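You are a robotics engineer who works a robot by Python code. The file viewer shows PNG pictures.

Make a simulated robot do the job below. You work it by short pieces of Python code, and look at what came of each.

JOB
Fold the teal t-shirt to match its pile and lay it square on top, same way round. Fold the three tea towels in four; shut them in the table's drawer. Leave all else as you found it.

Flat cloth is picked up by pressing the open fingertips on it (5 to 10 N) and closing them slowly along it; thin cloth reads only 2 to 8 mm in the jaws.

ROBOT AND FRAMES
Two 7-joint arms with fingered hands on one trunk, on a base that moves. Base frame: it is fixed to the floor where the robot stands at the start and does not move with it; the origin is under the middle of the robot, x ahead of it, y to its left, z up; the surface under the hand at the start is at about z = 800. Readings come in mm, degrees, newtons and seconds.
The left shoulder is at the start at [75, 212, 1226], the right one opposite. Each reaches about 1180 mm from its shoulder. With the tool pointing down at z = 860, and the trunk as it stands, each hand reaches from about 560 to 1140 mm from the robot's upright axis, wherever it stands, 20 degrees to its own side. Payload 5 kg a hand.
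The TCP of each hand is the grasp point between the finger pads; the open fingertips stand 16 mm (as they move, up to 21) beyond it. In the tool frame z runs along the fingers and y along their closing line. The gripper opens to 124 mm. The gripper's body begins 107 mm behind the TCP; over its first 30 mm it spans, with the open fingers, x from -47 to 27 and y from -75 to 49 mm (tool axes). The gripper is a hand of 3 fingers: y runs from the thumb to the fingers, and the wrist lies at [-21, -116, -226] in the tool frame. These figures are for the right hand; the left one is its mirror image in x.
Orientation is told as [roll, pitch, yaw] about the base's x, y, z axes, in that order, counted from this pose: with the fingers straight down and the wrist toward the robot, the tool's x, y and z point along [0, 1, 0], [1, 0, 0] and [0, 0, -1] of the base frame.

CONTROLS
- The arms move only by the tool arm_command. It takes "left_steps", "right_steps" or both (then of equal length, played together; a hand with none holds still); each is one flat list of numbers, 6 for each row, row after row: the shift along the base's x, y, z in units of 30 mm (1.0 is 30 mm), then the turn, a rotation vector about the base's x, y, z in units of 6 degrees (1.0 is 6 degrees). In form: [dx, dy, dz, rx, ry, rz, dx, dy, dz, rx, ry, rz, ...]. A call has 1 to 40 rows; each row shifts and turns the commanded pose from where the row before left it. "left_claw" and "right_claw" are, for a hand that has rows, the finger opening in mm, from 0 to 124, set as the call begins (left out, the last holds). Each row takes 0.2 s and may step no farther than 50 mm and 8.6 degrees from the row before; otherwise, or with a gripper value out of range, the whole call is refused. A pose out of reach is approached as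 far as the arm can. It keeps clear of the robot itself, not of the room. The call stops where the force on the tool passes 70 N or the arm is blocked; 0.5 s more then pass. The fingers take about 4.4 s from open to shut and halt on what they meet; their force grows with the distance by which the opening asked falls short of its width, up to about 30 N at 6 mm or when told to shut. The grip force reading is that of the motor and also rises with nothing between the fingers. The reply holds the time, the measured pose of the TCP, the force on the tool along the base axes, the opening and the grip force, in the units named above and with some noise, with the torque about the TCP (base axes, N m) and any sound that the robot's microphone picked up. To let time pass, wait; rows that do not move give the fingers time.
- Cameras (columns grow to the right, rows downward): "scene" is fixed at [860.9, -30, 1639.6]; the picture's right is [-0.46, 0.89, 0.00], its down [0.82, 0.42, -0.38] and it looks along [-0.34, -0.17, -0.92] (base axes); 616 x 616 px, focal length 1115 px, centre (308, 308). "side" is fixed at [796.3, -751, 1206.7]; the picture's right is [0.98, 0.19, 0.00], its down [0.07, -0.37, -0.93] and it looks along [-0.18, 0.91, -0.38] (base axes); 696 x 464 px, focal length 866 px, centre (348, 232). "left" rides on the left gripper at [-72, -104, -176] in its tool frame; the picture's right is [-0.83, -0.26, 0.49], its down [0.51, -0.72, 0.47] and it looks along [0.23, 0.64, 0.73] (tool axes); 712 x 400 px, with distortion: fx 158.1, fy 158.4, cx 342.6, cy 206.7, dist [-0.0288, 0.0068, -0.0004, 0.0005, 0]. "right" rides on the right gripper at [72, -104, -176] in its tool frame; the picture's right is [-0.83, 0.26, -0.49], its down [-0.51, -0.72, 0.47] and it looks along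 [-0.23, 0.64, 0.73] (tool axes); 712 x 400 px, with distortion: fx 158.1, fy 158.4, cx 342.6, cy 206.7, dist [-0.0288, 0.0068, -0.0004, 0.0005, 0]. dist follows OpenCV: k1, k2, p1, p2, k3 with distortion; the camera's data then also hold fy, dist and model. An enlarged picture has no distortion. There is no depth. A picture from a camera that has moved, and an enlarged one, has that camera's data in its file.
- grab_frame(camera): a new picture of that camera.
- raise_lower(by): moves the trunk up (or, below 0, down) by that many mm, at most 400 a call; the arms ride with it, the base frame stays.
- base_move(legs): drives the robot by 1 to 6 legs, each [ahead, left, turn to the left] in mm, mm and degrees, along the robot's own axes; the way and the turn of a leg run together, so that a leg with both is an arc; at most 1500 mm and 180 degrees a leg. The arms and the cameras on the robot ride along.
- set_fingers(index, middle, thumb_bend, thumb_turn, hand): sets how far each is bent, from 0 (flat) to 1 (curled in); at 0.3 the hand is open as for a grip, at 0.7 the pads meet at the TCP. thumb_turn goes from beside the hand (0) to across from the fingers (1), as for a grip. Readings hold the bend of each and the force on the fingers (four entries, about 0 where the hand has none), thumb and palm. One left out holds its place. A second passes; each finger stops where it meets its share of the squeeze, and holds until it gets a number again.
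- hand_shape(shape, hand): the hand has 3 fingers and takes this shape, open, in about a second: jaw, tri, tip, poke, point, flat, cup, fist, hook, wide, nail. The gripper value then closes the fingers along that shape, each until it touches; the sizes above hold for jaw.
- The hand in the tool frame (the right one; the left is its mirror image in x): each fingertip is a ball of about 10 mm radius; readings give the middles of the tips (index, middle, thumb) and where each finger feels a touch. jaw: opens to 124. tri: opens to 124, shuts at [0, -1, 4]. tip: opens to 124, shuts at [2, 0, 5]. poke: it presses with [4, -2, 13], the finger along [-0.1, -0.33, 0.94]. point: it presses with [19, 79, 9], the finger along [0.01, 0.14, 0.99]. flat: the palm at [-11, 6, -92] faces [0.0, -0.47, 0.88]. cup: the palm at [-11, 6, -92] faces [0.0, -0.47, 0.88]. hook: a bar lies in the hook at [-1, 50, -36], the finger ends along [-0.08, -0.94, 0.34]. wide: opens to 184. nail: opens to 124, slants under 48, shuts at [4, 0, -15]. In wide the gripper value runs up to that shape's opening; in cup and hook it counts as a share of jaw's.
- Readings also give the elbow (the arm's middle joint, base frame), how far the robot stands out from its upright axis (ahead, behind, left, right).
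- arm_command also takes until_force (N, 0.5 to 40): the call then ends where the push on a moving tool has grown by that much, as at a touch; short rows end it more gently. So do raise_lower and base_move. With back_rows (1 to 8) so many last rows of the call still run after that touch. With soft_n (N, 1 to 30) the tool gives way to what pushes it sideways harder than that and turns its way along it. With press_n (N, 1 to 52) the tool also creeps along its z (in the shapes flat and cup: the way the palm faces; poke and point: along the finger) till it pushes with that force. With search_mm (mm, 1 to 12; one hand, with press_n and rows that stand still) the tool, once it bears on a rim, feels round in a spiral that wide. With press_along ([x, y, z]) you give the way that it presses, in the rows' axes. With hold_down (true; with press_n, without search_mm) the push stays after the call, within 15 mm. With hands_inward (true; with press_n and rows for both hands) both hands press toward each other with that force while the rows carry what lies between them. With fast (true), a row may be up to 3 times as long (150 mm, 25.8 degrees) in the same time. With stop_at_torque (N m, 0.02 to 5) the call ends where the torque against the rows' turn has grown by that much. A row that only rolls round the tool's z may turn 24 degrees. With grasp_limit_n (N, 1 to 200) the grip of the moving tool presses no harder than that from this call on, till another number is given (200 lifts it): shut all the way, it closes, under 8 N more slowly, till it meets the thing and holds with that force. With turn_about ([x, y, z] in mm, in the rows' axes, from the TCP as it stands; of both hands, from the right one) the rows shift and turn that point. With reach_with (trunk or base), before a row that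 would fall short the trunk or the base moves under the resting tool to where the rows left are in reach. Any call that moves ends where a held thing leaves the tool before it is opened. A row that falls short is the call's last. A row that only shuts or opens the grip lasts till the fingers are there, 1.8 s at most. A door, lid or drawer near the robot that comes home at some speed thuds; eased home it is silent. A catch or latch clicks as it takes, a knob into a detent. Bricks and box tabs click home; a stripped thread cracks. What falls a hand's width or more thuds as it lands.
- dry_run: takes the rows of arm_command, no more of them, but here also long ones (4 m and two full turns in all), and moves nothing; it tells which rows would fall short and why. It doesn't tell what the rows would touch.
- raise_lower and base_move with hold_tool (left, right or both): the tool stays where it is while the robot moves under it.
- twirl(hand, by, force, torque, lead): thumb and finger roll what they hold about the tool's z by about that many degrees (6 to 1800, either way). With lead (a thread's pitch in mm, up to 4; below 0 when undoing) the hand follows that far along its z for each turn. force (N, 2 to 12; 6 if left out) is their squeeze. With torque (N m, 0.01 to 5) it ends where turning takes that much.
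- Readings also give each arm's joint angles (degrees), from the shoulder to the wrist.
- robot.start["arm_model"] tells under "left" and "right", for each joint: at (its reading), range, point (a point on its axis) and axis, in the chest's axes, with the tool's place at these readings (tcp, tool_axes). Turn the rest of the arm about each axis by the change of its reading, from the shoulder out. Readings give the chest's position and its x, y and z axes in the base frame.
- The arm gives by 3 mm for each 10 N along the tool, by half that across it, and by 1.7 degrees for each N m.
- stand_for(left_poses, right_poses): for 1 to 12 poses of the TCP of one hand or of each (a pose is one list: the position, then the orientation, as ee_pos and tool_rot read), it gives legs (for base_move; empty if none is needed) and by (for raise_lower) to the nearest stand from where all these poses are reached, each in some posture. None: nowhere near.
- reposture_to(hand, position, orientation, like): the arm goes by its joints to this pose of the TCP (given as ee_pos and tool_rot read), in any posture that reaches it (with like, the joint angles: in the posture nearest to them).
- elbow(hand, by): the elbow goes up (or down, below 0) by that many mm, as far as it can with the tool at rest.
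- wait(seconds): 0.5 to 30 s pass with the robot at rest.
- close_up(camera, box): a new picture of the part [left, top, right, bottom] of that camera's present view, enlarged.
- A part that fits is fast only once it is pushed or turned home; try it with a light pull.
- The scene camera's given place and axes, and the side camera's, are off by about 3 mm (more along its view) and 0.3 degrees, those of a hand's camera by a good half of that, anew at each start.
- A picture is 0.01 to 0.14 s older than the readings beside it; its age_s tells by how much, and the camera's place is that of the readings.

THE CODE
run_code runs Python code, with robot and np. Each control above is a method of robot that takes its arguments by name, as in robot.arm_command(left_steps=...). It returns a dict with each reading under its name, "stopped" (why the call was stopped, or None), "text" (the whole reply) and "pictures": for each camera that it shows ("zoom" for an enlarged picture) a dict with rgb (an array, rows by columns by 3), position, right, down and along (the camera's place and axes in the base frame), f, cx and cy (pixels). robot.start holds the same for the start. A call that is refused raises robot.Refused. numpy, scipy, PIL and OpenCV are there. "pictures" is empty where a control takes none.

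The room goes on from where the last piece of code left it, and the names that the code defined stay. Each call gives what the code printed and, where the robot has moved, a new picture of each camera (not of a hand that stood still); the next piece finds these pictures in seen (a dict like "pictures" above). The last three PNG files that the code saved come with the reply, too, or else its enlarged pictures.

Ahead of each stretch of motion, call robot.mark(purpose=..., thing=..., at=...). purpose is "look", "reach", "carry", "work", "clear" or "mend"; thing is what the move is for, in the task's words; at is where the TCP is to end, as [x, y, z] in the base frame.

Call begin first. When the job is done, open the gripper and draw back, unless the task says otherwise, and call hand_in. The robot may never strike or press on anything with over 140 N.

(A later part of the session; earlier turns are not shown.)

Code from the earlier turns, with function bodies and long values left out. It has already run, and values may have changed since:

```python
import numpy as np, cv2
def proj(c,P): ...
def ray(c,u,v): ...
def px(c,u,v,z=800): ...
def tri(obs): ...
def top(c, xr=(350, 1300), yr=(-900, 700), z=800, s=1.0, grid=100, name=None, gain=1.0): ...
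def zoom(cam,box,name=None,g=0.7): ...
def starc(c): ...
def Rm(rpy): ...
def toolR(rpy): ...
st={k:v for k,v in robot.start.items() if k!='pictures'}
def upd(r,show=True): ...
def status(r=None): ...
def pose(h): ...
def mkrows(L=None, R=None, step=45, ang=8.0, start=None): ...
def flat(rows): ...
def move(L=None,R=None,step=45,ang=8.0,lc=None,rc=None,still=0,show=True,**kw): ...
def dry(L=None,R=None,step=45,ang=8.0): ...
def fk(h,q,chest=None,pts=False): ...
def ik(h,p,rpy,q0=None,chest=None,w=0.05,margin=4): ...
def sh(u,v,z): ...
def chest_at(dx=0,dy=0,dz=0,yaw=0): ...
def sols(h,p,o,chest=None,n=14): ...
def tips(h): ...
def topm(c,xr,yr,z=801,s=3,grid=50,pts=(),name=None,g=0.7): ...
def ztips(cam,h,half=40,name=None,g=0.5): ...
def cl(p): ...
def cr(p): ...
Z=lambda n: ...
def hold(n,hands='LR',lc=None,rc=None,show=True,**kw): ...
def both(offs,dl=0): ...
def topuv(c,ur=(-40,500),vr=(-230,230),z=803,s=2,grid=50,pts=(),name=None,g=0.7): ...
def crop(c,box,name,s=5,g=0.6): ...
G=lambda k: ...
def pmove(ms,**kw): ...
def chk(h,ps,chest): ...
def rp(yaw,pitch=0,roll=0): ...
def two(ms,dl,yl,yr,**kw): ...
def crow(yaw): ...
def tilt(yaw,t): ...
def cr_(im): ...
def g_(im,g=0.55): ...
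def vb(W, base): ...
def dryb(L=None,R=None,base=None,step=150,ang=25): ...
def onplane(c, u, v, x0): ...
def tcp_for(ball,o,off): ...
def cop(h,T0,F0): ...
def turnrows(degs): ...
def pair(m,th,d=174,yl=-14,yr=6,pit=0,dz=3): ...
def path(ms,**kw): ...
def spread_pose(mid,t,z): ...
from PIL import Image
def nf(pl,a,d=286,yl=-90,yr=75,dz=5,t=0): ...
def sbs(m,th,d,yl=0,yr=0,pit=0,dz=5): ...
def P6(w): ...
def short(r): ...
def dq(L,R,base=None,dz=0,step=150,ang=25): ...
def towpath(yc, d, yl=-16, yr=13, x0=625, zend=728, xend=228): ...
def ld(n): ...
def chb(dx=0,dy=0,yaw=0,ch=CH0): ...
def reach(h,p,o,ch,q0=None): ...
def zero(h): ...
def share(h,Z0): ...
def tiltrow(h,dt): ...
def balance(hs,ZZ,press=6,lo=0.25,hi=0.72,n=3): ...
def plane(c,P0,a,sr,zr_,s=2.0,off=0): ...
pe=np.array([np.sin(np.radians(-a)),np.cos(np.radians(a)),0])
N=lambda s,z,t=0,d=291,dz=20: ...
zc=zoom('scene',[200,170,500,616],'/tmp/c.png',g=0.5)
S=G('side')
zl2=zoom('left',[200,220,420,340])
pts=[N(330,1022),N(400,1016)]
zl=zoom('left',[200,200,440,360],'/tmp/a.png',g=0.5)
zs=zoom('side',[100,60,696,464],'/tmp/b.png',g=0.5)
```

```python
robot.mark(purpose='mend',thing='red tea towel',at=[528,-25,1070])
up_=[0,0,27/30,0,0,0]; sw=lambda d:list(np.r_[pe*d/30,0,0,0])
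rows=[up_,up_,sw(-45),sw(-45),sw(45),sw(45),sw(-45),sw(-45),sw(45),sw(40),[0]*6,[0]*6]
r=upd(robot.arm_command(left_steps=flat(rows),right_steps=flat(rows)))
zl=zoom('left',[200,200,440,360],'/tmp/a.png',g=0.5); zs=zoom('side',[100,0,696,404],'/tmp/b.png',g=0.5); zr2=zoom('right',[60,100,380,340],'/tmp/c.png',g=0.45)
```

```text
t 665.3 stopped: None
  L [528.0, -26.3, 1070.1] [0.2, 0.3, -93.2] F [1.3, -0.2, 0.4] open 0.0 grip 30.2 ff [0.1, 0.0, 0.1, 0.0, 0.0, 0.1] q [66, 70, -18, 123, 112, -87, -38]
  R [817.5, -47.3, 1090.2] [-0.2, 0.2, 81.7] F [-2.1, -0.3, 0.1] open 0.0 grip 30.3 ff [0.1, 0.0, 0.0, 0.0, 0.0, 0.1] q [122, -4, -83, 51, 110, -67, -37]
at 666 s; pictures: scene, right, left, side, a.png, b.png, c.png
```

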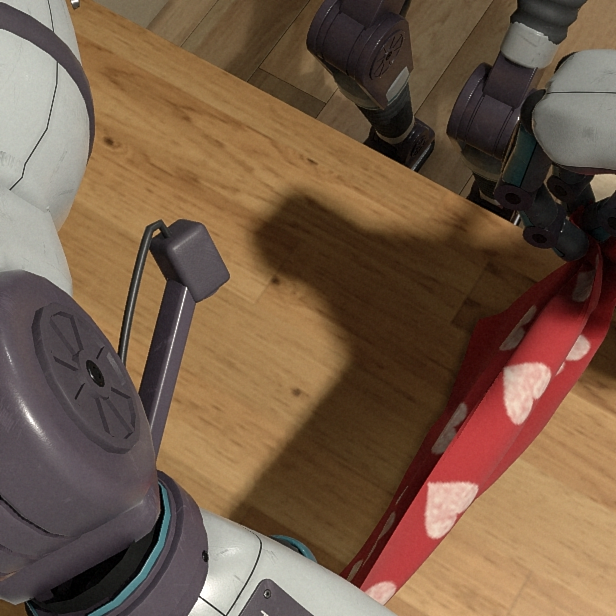

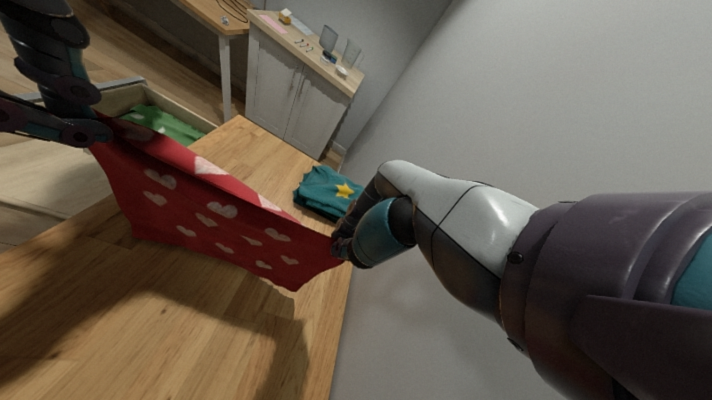

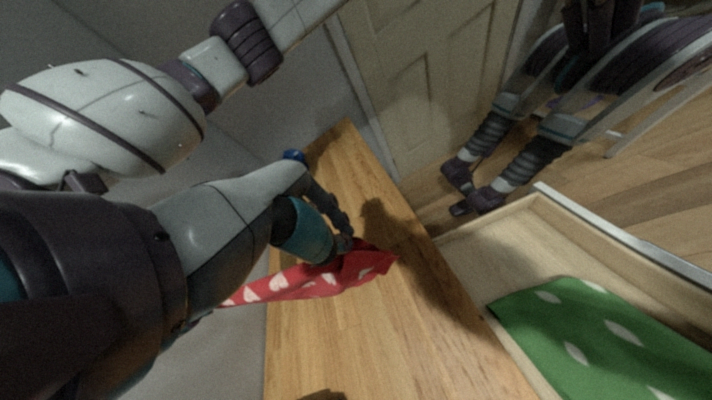

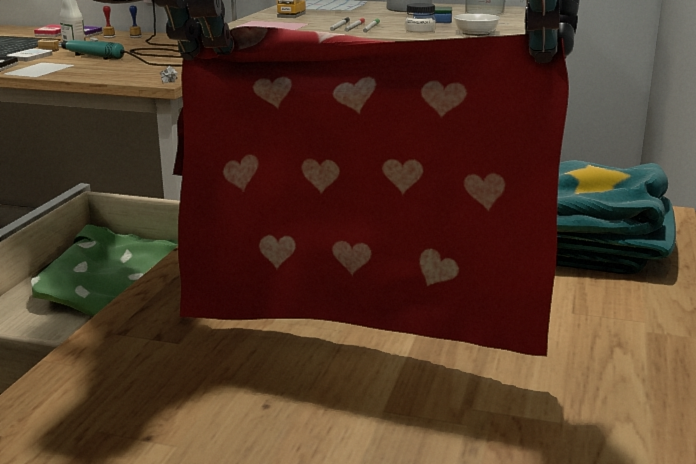

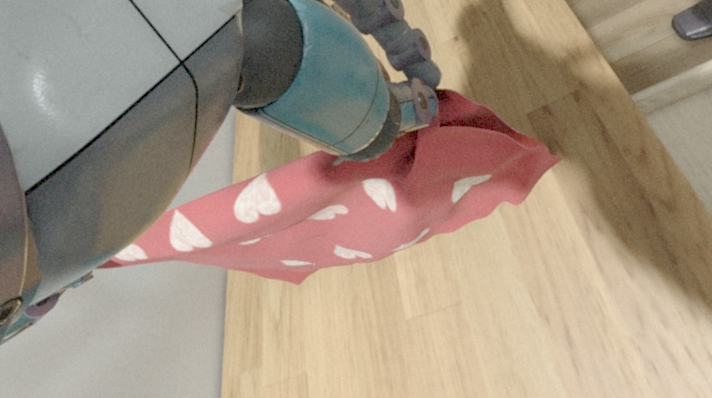

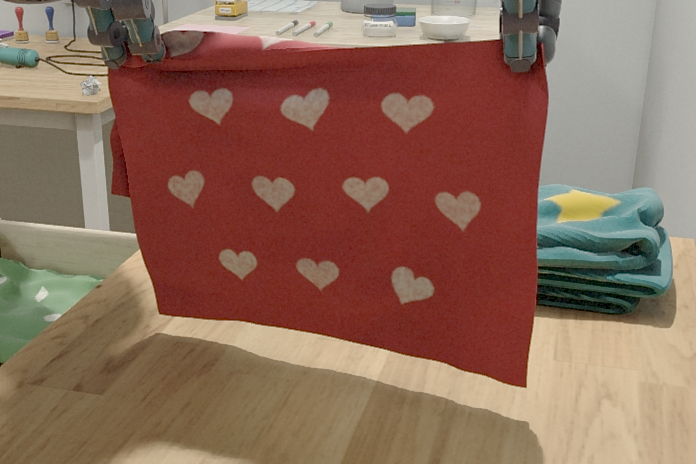

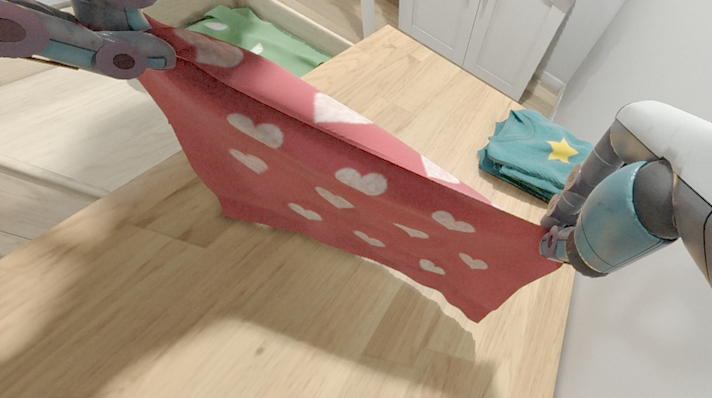

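```python
sw=lambda d,z=0:list(np.r_[(pe*d+[0,0,z])/30,0,0,0])
rows=[sw(-55)]*5+[[0]*6]+[sw(35,-35),sw(45,-35),sw(55,-22),sw(80),sw(85)]+[[0]*6]*4
rr=robot.dry_run(left_steps=flat(rows),right_steps=flat(rows)); print(short(rr))
if 'every row' in rr['text']:
    r=upd(robot.arm_command(left_steps=flat(rows),right_steps=flat(rows),fast=True))
    zl=zoom('left',[200,200,440,360],'/tmp/a.png',g=0.5); zs=zoom('side',[100,60,696,464],'/tmp/b.png',g=0.5); zr2=zoom('right',[60,100,380,340],'/tmp/c.png',g=0.45)
```

```text
['every row is in reach']
t 672.2 stopped: None
  L [529.6, -0.6, 977.8] [0.2, 0.3, -93.1] F [0.9, -0.1, 0.4] open 0.0 grip 30.1 ff [0.0, 0.0, 0.0, 0.0, 0.0, 0.0] q [54, 77, -21, 123, 110, -75, -50]
  R [819.6, -21.8, 999.1] [-0.2, 0.2, 81.7] F [-1.6, -0.6, -0.1] open 0.0 grip 30.2 ff [0.1, 0.0, 0.1, 0.1, 0.1, 0.0] q [116, -7, -85, 49, 107, -62, -39]
at 673 s; pictures: scene, right, left, side, a.png, b.png, c.png
```

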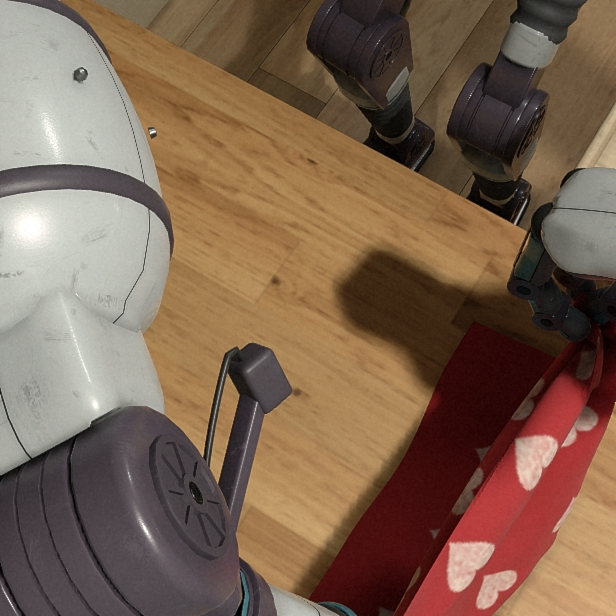

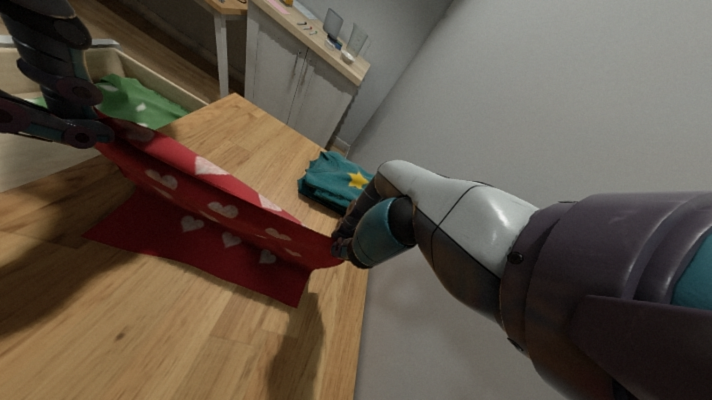

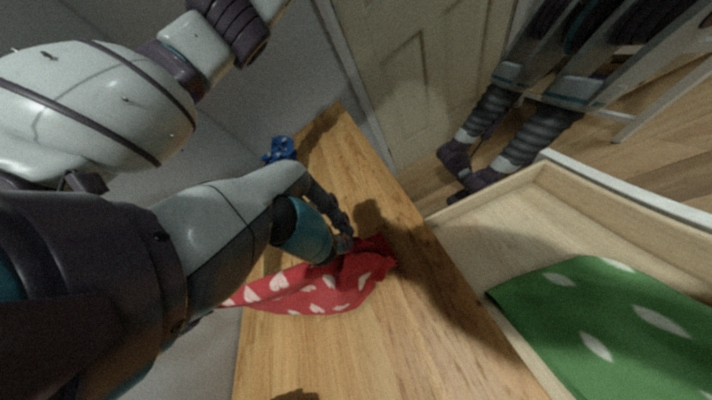

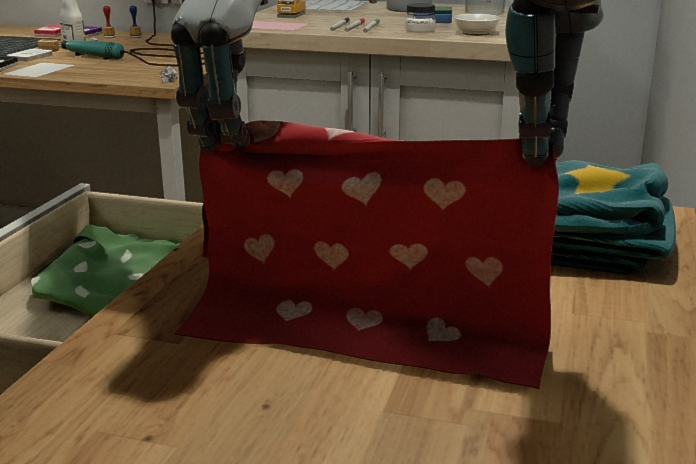

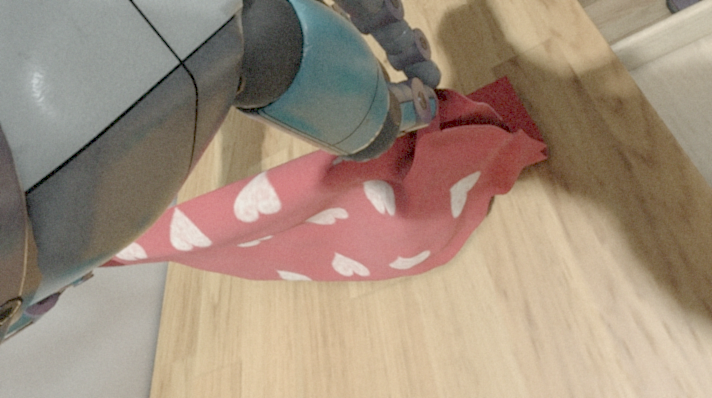

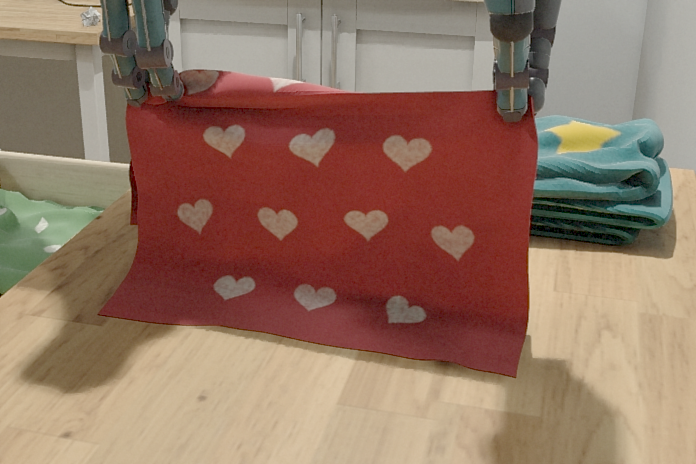

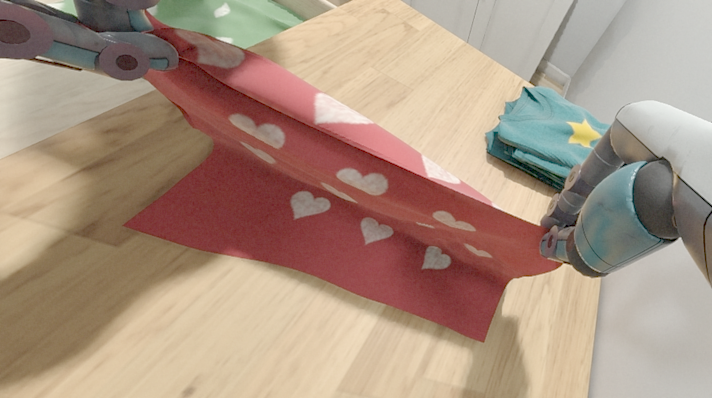

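```python
robot.mark(purpose='mend',thing='red tea towel',at=[513,-240,880])
pts=[N(425,1058),N(385,1030),N(300,960),N(185,875)]
print(dq([p[0] for p in pts],[p[1] for p in pts]))
move([p[0] for p in pts],[p[1] for p in pts],step=[36,26,34,34],show=False)
pl,_=pose('left'); pr,_=pose('right')
move([(pl+[0,-4,8],None),((530,-75,870),(0,0,-93))],[(pr+[0,-4,0],None),((820,-95,875),(0,0,80))],step=[3,40],lc=52,rc=52)
zl=zoom('left',[200,130,520,400]); zr=zoom('right',[100,80,420,360])
a_=topm(zl,(440,640),(-180,40),z=802,s=3,grid=20,pts=[t[:2] for t in tips('left')]); b_=topm(zr,(720,920),(-200,20),z=802,s=3,grid=20,pts=[t[:2] for t in tips('right')])
Image.fromarray(np.hstack([a_,b_])).save('/tmp/c.png')
```

```text
['every row is in reach']
  >> ["left joints allow a turn about the tool's z of: [180.0, -100.0]", "right joints allow a turn about the tool's z of: [220.0, -70.0]"]
t 679.3 stopped: None
  L [529.4, -75.5, 870.4] [0.1, -0.1, -93.2] F [-0.4, 0.1, 0.5] open 50.5 grip 0.0 ff [0.0, 0.0, 0.0, 0.0, 0.1, 0.1] q [54, 67, -32, 123, 95, -70, -46]
  R [819.7, -93.9, 874.9] [0.3, -0.4, 80.0] F [-0.6, -0.5, 0.2] open 51.6 grip 0.0 ff [0.0, 0.1, 0.1, 0.0, 0.0, 0.0] q [108, 1, -88, 55, 104, -56, -42]
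  >> ["left joints allow a turn about the tool's z of: [160.0, -120.0]", "right joints allow a turn about the tool's z of: [150.0, -30.0]"]
at 679 s; pictures: scene, right, left, side, c.png
```

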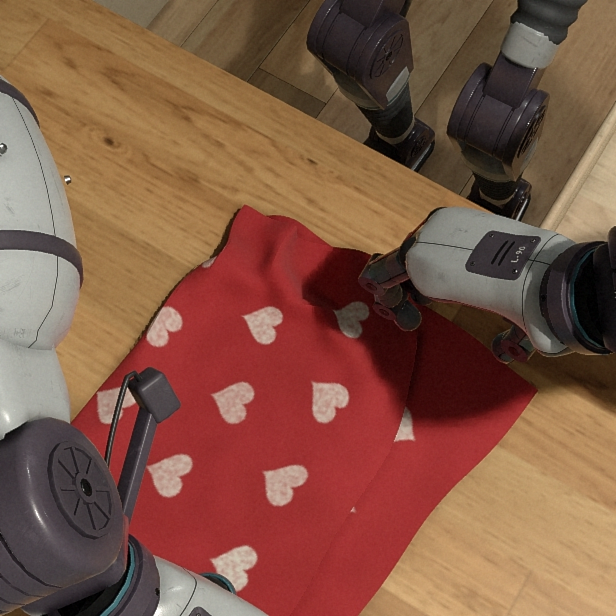

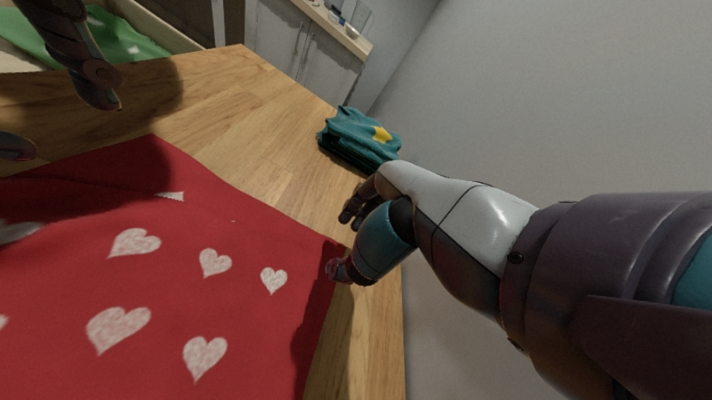

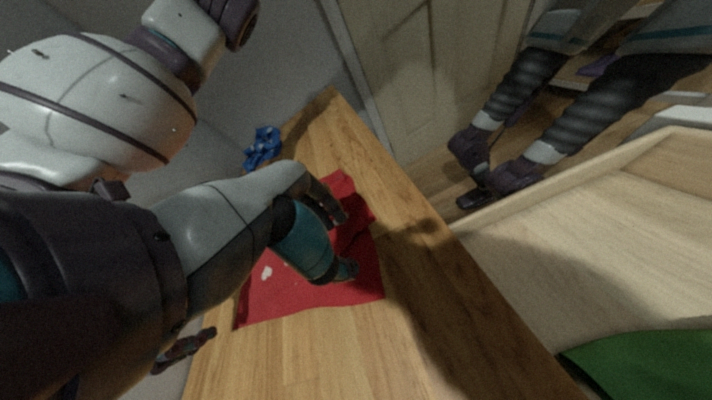

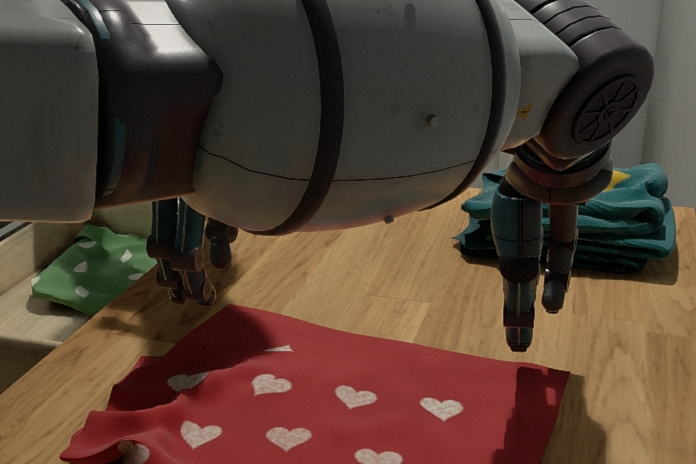

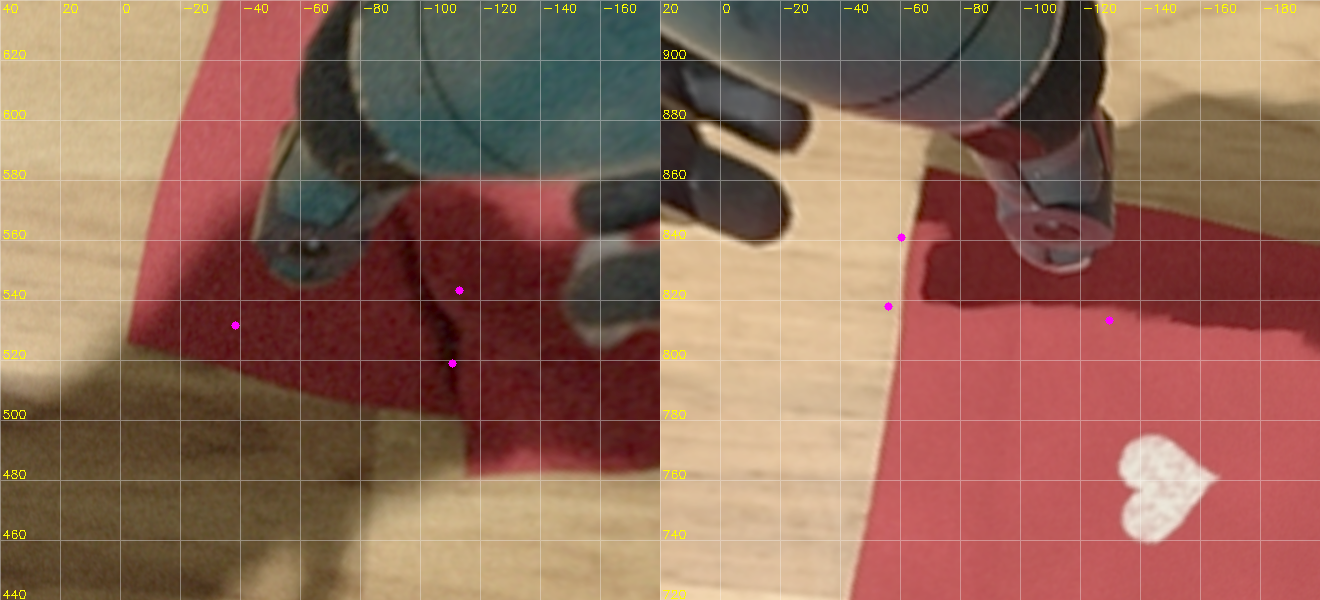

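```python
sc=G('scene'); topm(sc,(440,880),(-340,40),z=804,s=2.4,grid=20,name='/tmp/a.png',g=0.5)
zs=zoom('side',[40,290,400,464],'/tmp/b.png',g=0.5); zl=zoom('left',[310,160,400,310],'/tmp/c.png',g=0.45)
```

```text
at 679 s; pictures: a.png, b.png, c.png
```

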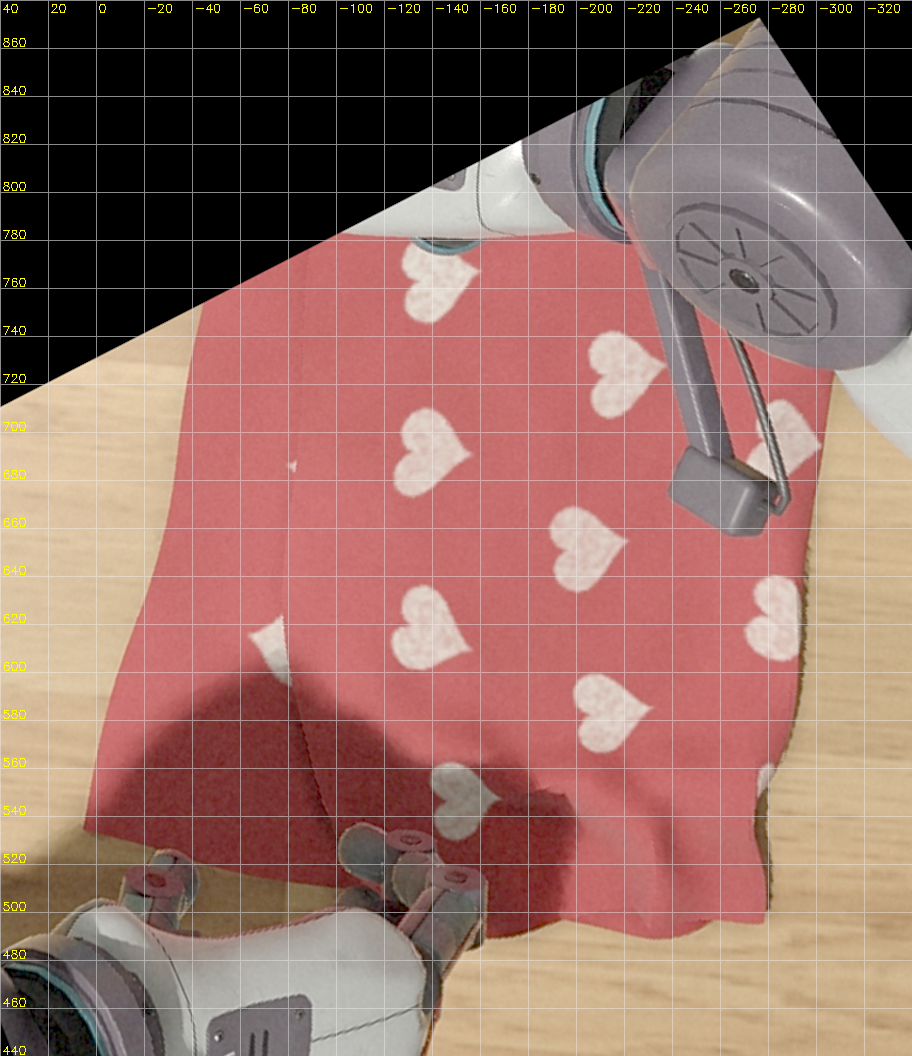

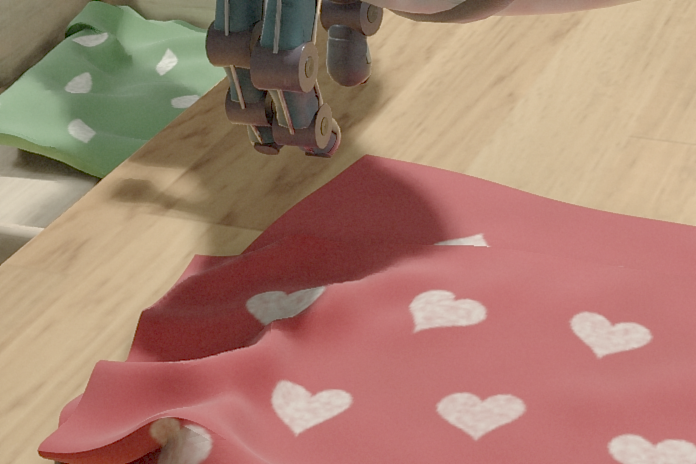

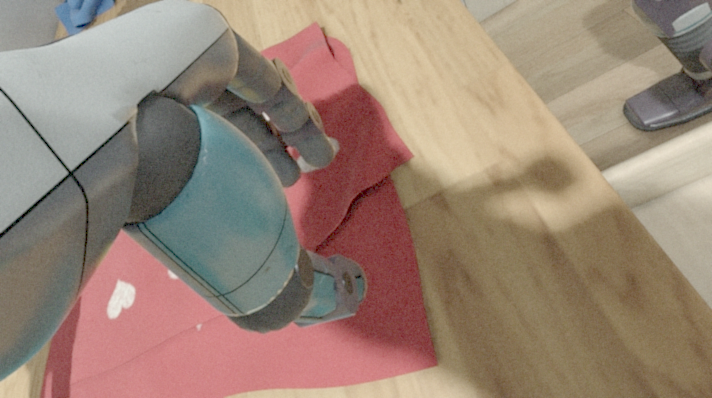

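```python
zs=zoom('side',[380,340,600,464],'/tmp/a.png',g=0.5); zr=zoom('right',[0,110,360,400]); topm(zr,(440,900),(-340,40),z=804,s=2.2,grid=20,name='/tmp/b.png',g=0.5)
zc=zoom('scene',[200,190,480,470],'/tmp/c.png',g=0.45)
```

```text
at 679 s; pictures: a.png, b.png, c.png
```

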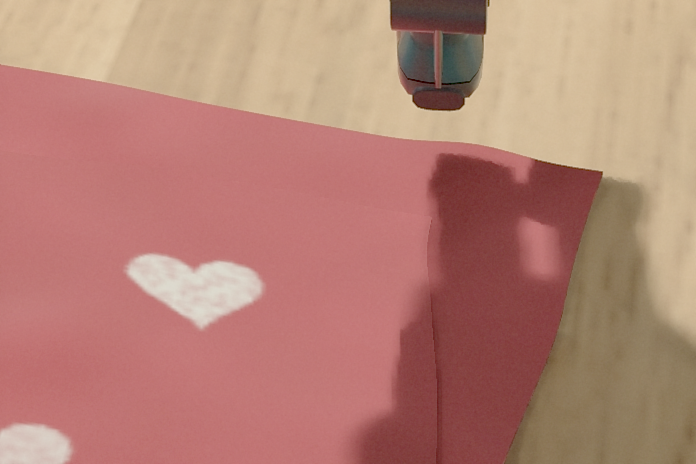

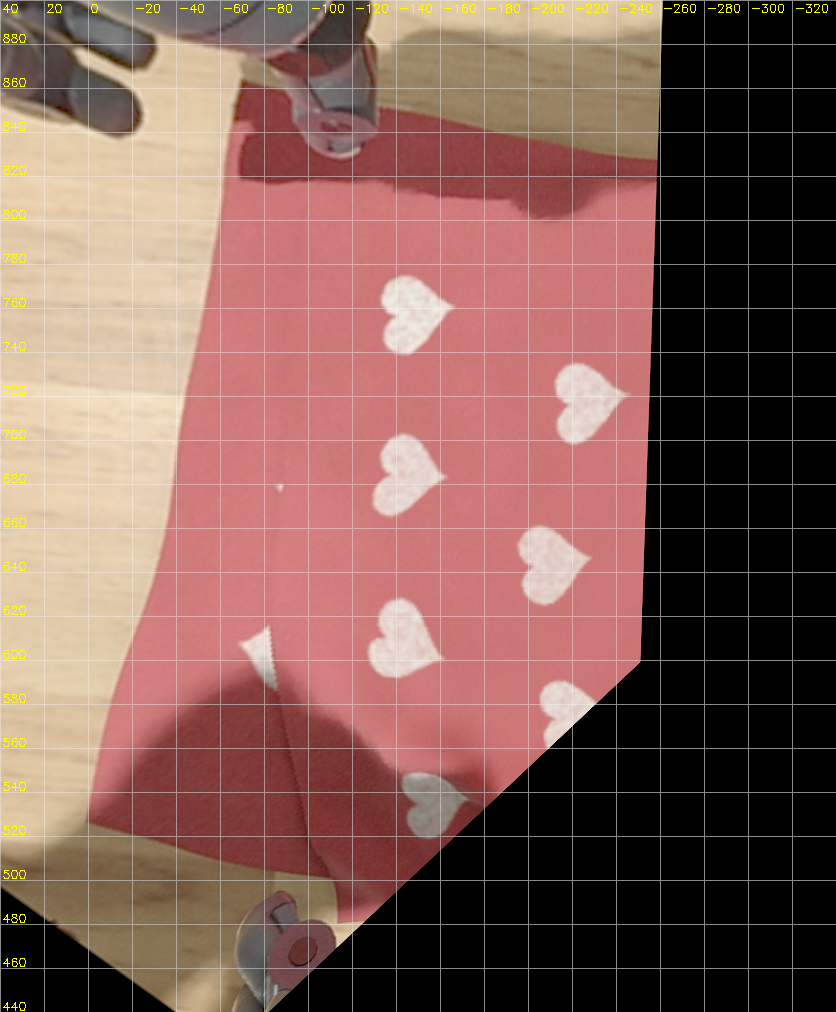

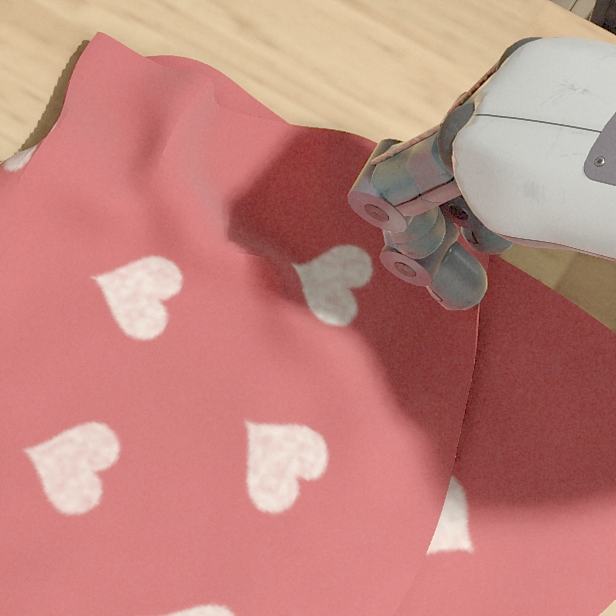

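```python
robot.mark(purpose='mend',thing='red tea towel',at=[538,-50,814])
WL=[((538,-50,842),tilt(-103,-0.4)),((538,-50,819),None)]; WR=[((835,-108,847),tilt(86,-0.2)),((835,-108,825),None)]
print(dq(WL,WR))
move(WL,WR,step=[25,14],show=False)
ZZ={h:zero(h) for h in ('left','right')}
r=hold(4,press_n=7); print({h:share(h,ZZ[h])[0] for h in ZZ})
r=hold(10,lc=0,rc=0,press_n=7); print(st['left_fingertips'],st['right_fingertips'])
zl=zoom('left',[300,190,410,300],'/tmp/a.png',g=0.55); zr=zoom('right',[270,190,380,300],'/tmp/b.png',g=0.55)
```

```text
['every row is in reach']
  >> ["left joints allow a turn about the tool's z of: [150.0, -140.0]", "right joints allow a turn about the tool's z of: [150.0, -20.0]"]
t 682.5 stopped: None
  L [538.5, -50.7, 813.1] [-0.1, -0.6, -102.7] F [-1.0, 0.3, 9.3] open 50.8 grip 0.1 ff [0.1, 0.0, 0.0, 0.0, 3.7, 0.0] q [51, 64, -34, 116, 98, -74, -62]
  R [834.7, -108.7, 820.4] [-0.1, -0.2, 86.0] F [0.2, 0.3, 5.6] open 51.8 grip 0.1 ff [0.0, 0.0, 0.0, 0.0, 0.4, 0.0] q [103, -3, -84, 44, 106, -60, -57]
{'left': 0.42, 'right': 0.33}
t 687.7 stopped: None
  L [538.6, -51.4, 813.1] [0.0, -0.6, -102.7] F [0.7, 0.5, 8.4] open 0.0 grip 29.6 ff [0.0, 0.1, 0.0, 0.0, 0.1, 0.0] q [51, 64, -34, 116, 98, -73, -62]
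  R [834.9, -108.6, 820.9] [0.0, -0.1, 86.0] F [-3.0, -1.6, 6.9] open 0.0 grip 29.8 ff [0.0, 0.1, 0.0, 0.0, 1.1, 0.0] q [103, -3, -84, 44, 106, -60, -57]
[[-8.2, 4.8, 5.3], [16.5, 3.2, 5.0], [0.7, -10.2, 3.3]] [[7.6, 6.2, 5.9], [-16.6, 2.5, 4.4], [-1.1, -11.7, 5.0]]
at 688 s; pictures: scene, right, left, side, a.png, b.png
```

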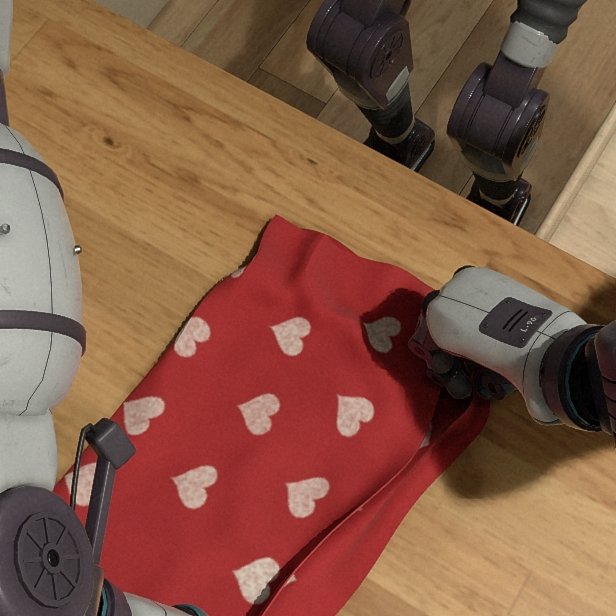

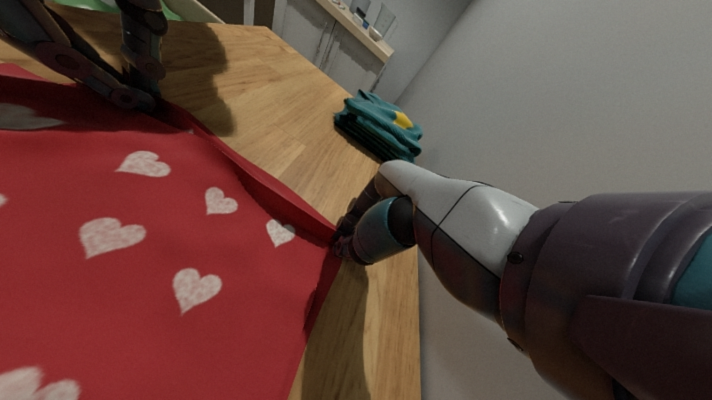

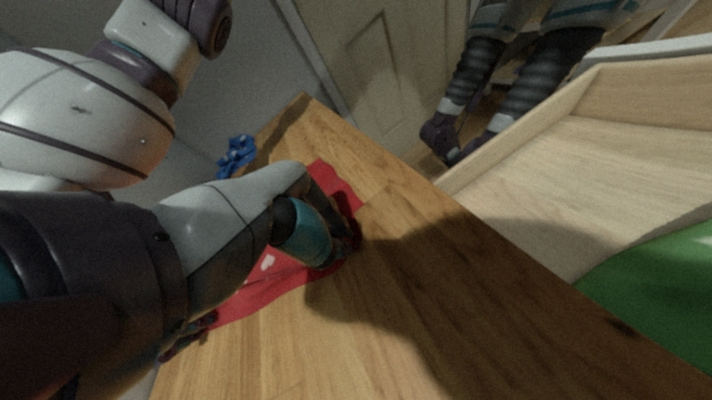

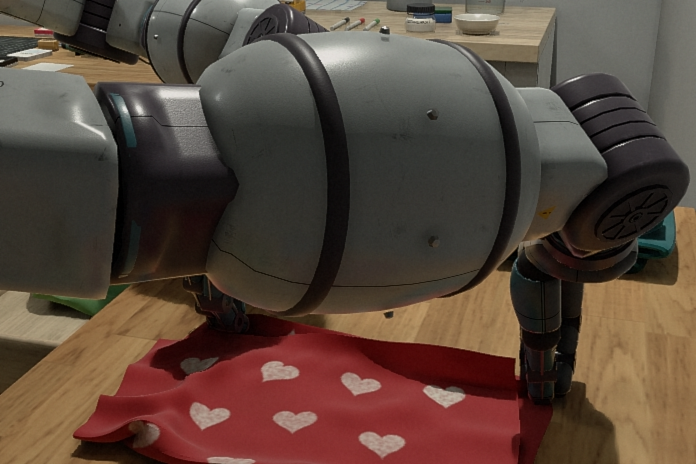

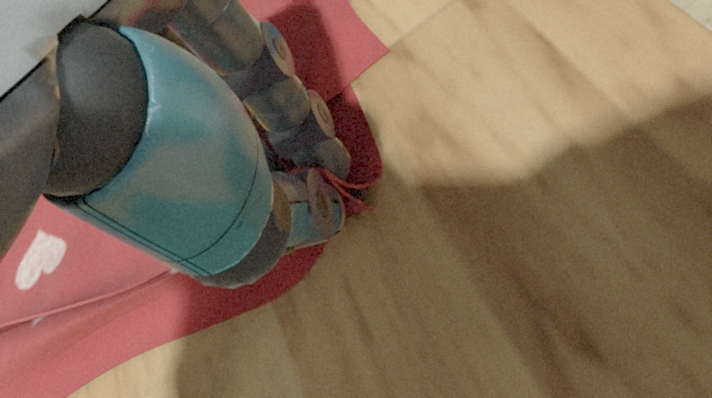

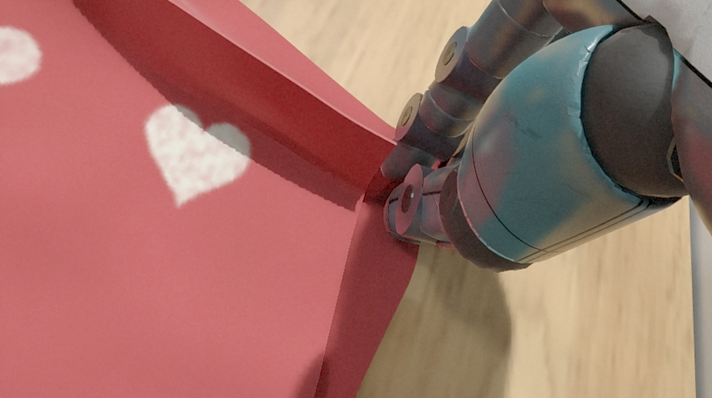

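```python
a=-5; pe=np.array([np.sin(np.radians(-a)),np.cos(np.radians(a)),0]); E=np.array([480,-470,0.])
N=lambda s,z,t=0,d=300,dz=6: nf(E+s*pe+[0,0,z],a,d=d,yl=-89,yr=84,t=t,dz=dz)
pts=[(((538,-53,860),None),((833,-110,866),None)),nf((530,-65,1060),-8,d=300,yl=-90,yr=88,t=-12,dz=6),N(470,1268,-25)]
lay=[N(425,1232,-22),N(365,1182,-18),N(240,1065,-10),N(115,950,0),N(15,865,0)]
print(dq([p[0] for p in pts+lay],[p[1] for p in pts+lay]))
robot.mark(purpose='work',thing='red tea towel',at=list(map(float,pts[-1][0][0].round())))
move([p[0] for p in pts],[p[1] for p in pts],step=[16,40,38])
```

```text
['every row is in reach']
t 691.3 stopped: None
  L [521.8, -0.5, 1264.8] [0.2, -24.9, -94.5] F [0.1, -0.5, 0.0] open 0.0 grip 30.3 ff [0.0, 0.0, 0.0, 0.1, 0.0, 0.0] q [72, 75, -10, 112, 140, -84, -42]
  R [820.4, -28.5, 1269.9] [0.1, -24.8, 79.1] F [-1.5, -0.5, 0.0] open 0.0 grip 30.1 ff [0.0, 0.1, 0.0, 0.0, 0.0, 0.1] q [122, 1, -67, 57, 114, -58, -35]
  >> ["left joints allow a turn about the tool's z of: [70.0, -250.0]", "right joints allow a turn about the tool's z of: [150.0, -40.0]"]
at 691 s; pictures: scene, right, left, side
```

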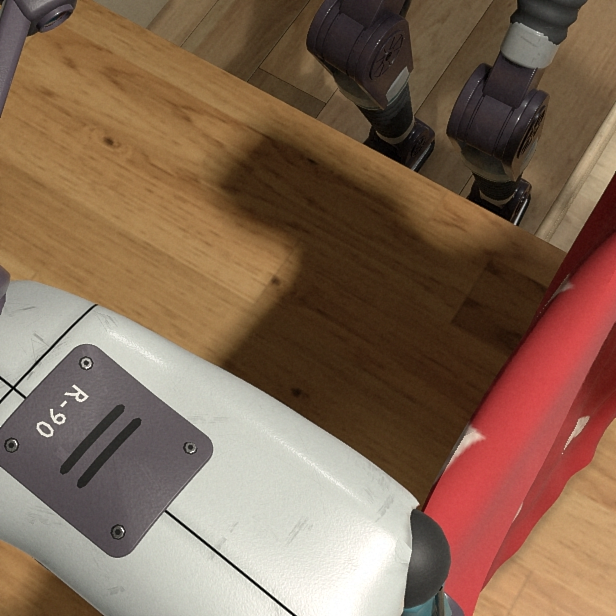

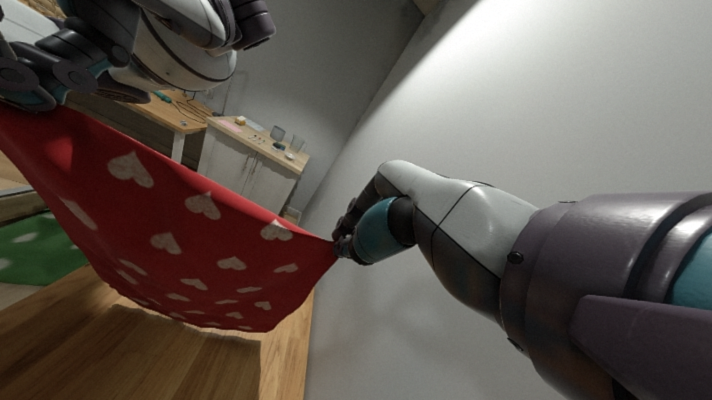

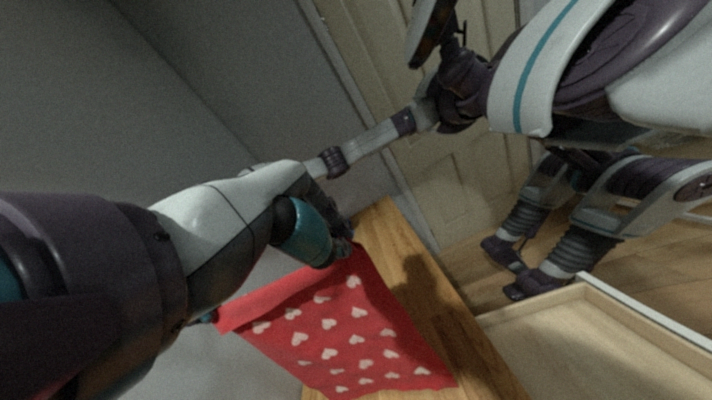

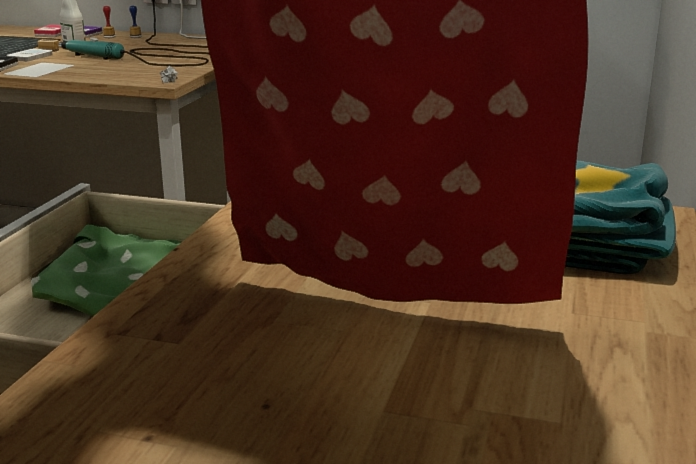

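```python
lay=[N(425,1232,-22),N(365,1182,-18),N(240,1065,-10),N(115,950,0),N(5,856,0)]
robot.mark(purpose='work',thing='red tea towel',at=list(map(float,lay[-1][0][0].round())))
move([p[0] for p in lay],[p[1] for p in lay],step=[26,32,36,36,30],show=False)
pl,_=pose('left'); pr,_=pose('right')
robot.mark(purpose='reach',thing='red tea towel',at=[503,-250,870])
move([(pl+[0,-6,22],None),((503,-250,875),tilt(-94,-0.4))],[(pr+[0,-6,22],None),((803,-276,880),tilt(84,-0.2))],step=[5,36],lc=68,rc=68)
zl=zoom('left',[200,100,520,400]); zr=zoom('right',[0,60,420,400])
sc=G('scene'); topm(sc,(420,880),(-520,40),z=802,s=1.9,grid=20,name='/tmp/a.png')
topm(zl,(420,880),(-520,40),z=802,s=1.9,grid=20,name='/tmp/b.png',pts=[t[:2] for t in tips('left')])
topm(zr,(420,880),(-520,40),z=802,s=1.9,grid=20,name='/tmp/c.png',pts=[t[:2] for t in tips('right')])
```

```text
>> ["left joints allow a turn about the tool's z of: [180.0, -90.0]", "right joints allow a turn about the tool's z of: [210.0, -120.0]"]
t 700.4 stopped: None
  L [502.6, -248.6, 875.3] [0.0, -0.2, -94.0] F [-0.5, 0.2, 0.4] open 68.3 grip 0.0 ff [0.0, 0.0, 0.0, 0.0, 0.0, 0.0] q [73, 52, -54, 127, 81, -69, -23]
  R [802.3, -274.5, 879.9] [-0.2, -0.4, 84.1] F [-0.6, -0.6, 0.1] open 66.7 grip 0.1 ff [0.0, 0.0, 0.0, 0.1, 0.0, 0.0] q [105, 19, -82, 69, 105, -62, -50]
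  >> ["left joints allow a turn about the tool's z of: [180.0, -100.0]", "right joints allow a turn about the tool's z of: [220.0, -80.0]"]
at 700 s; pictures: scene, right, left, side, a.png, b.png, c.png
```

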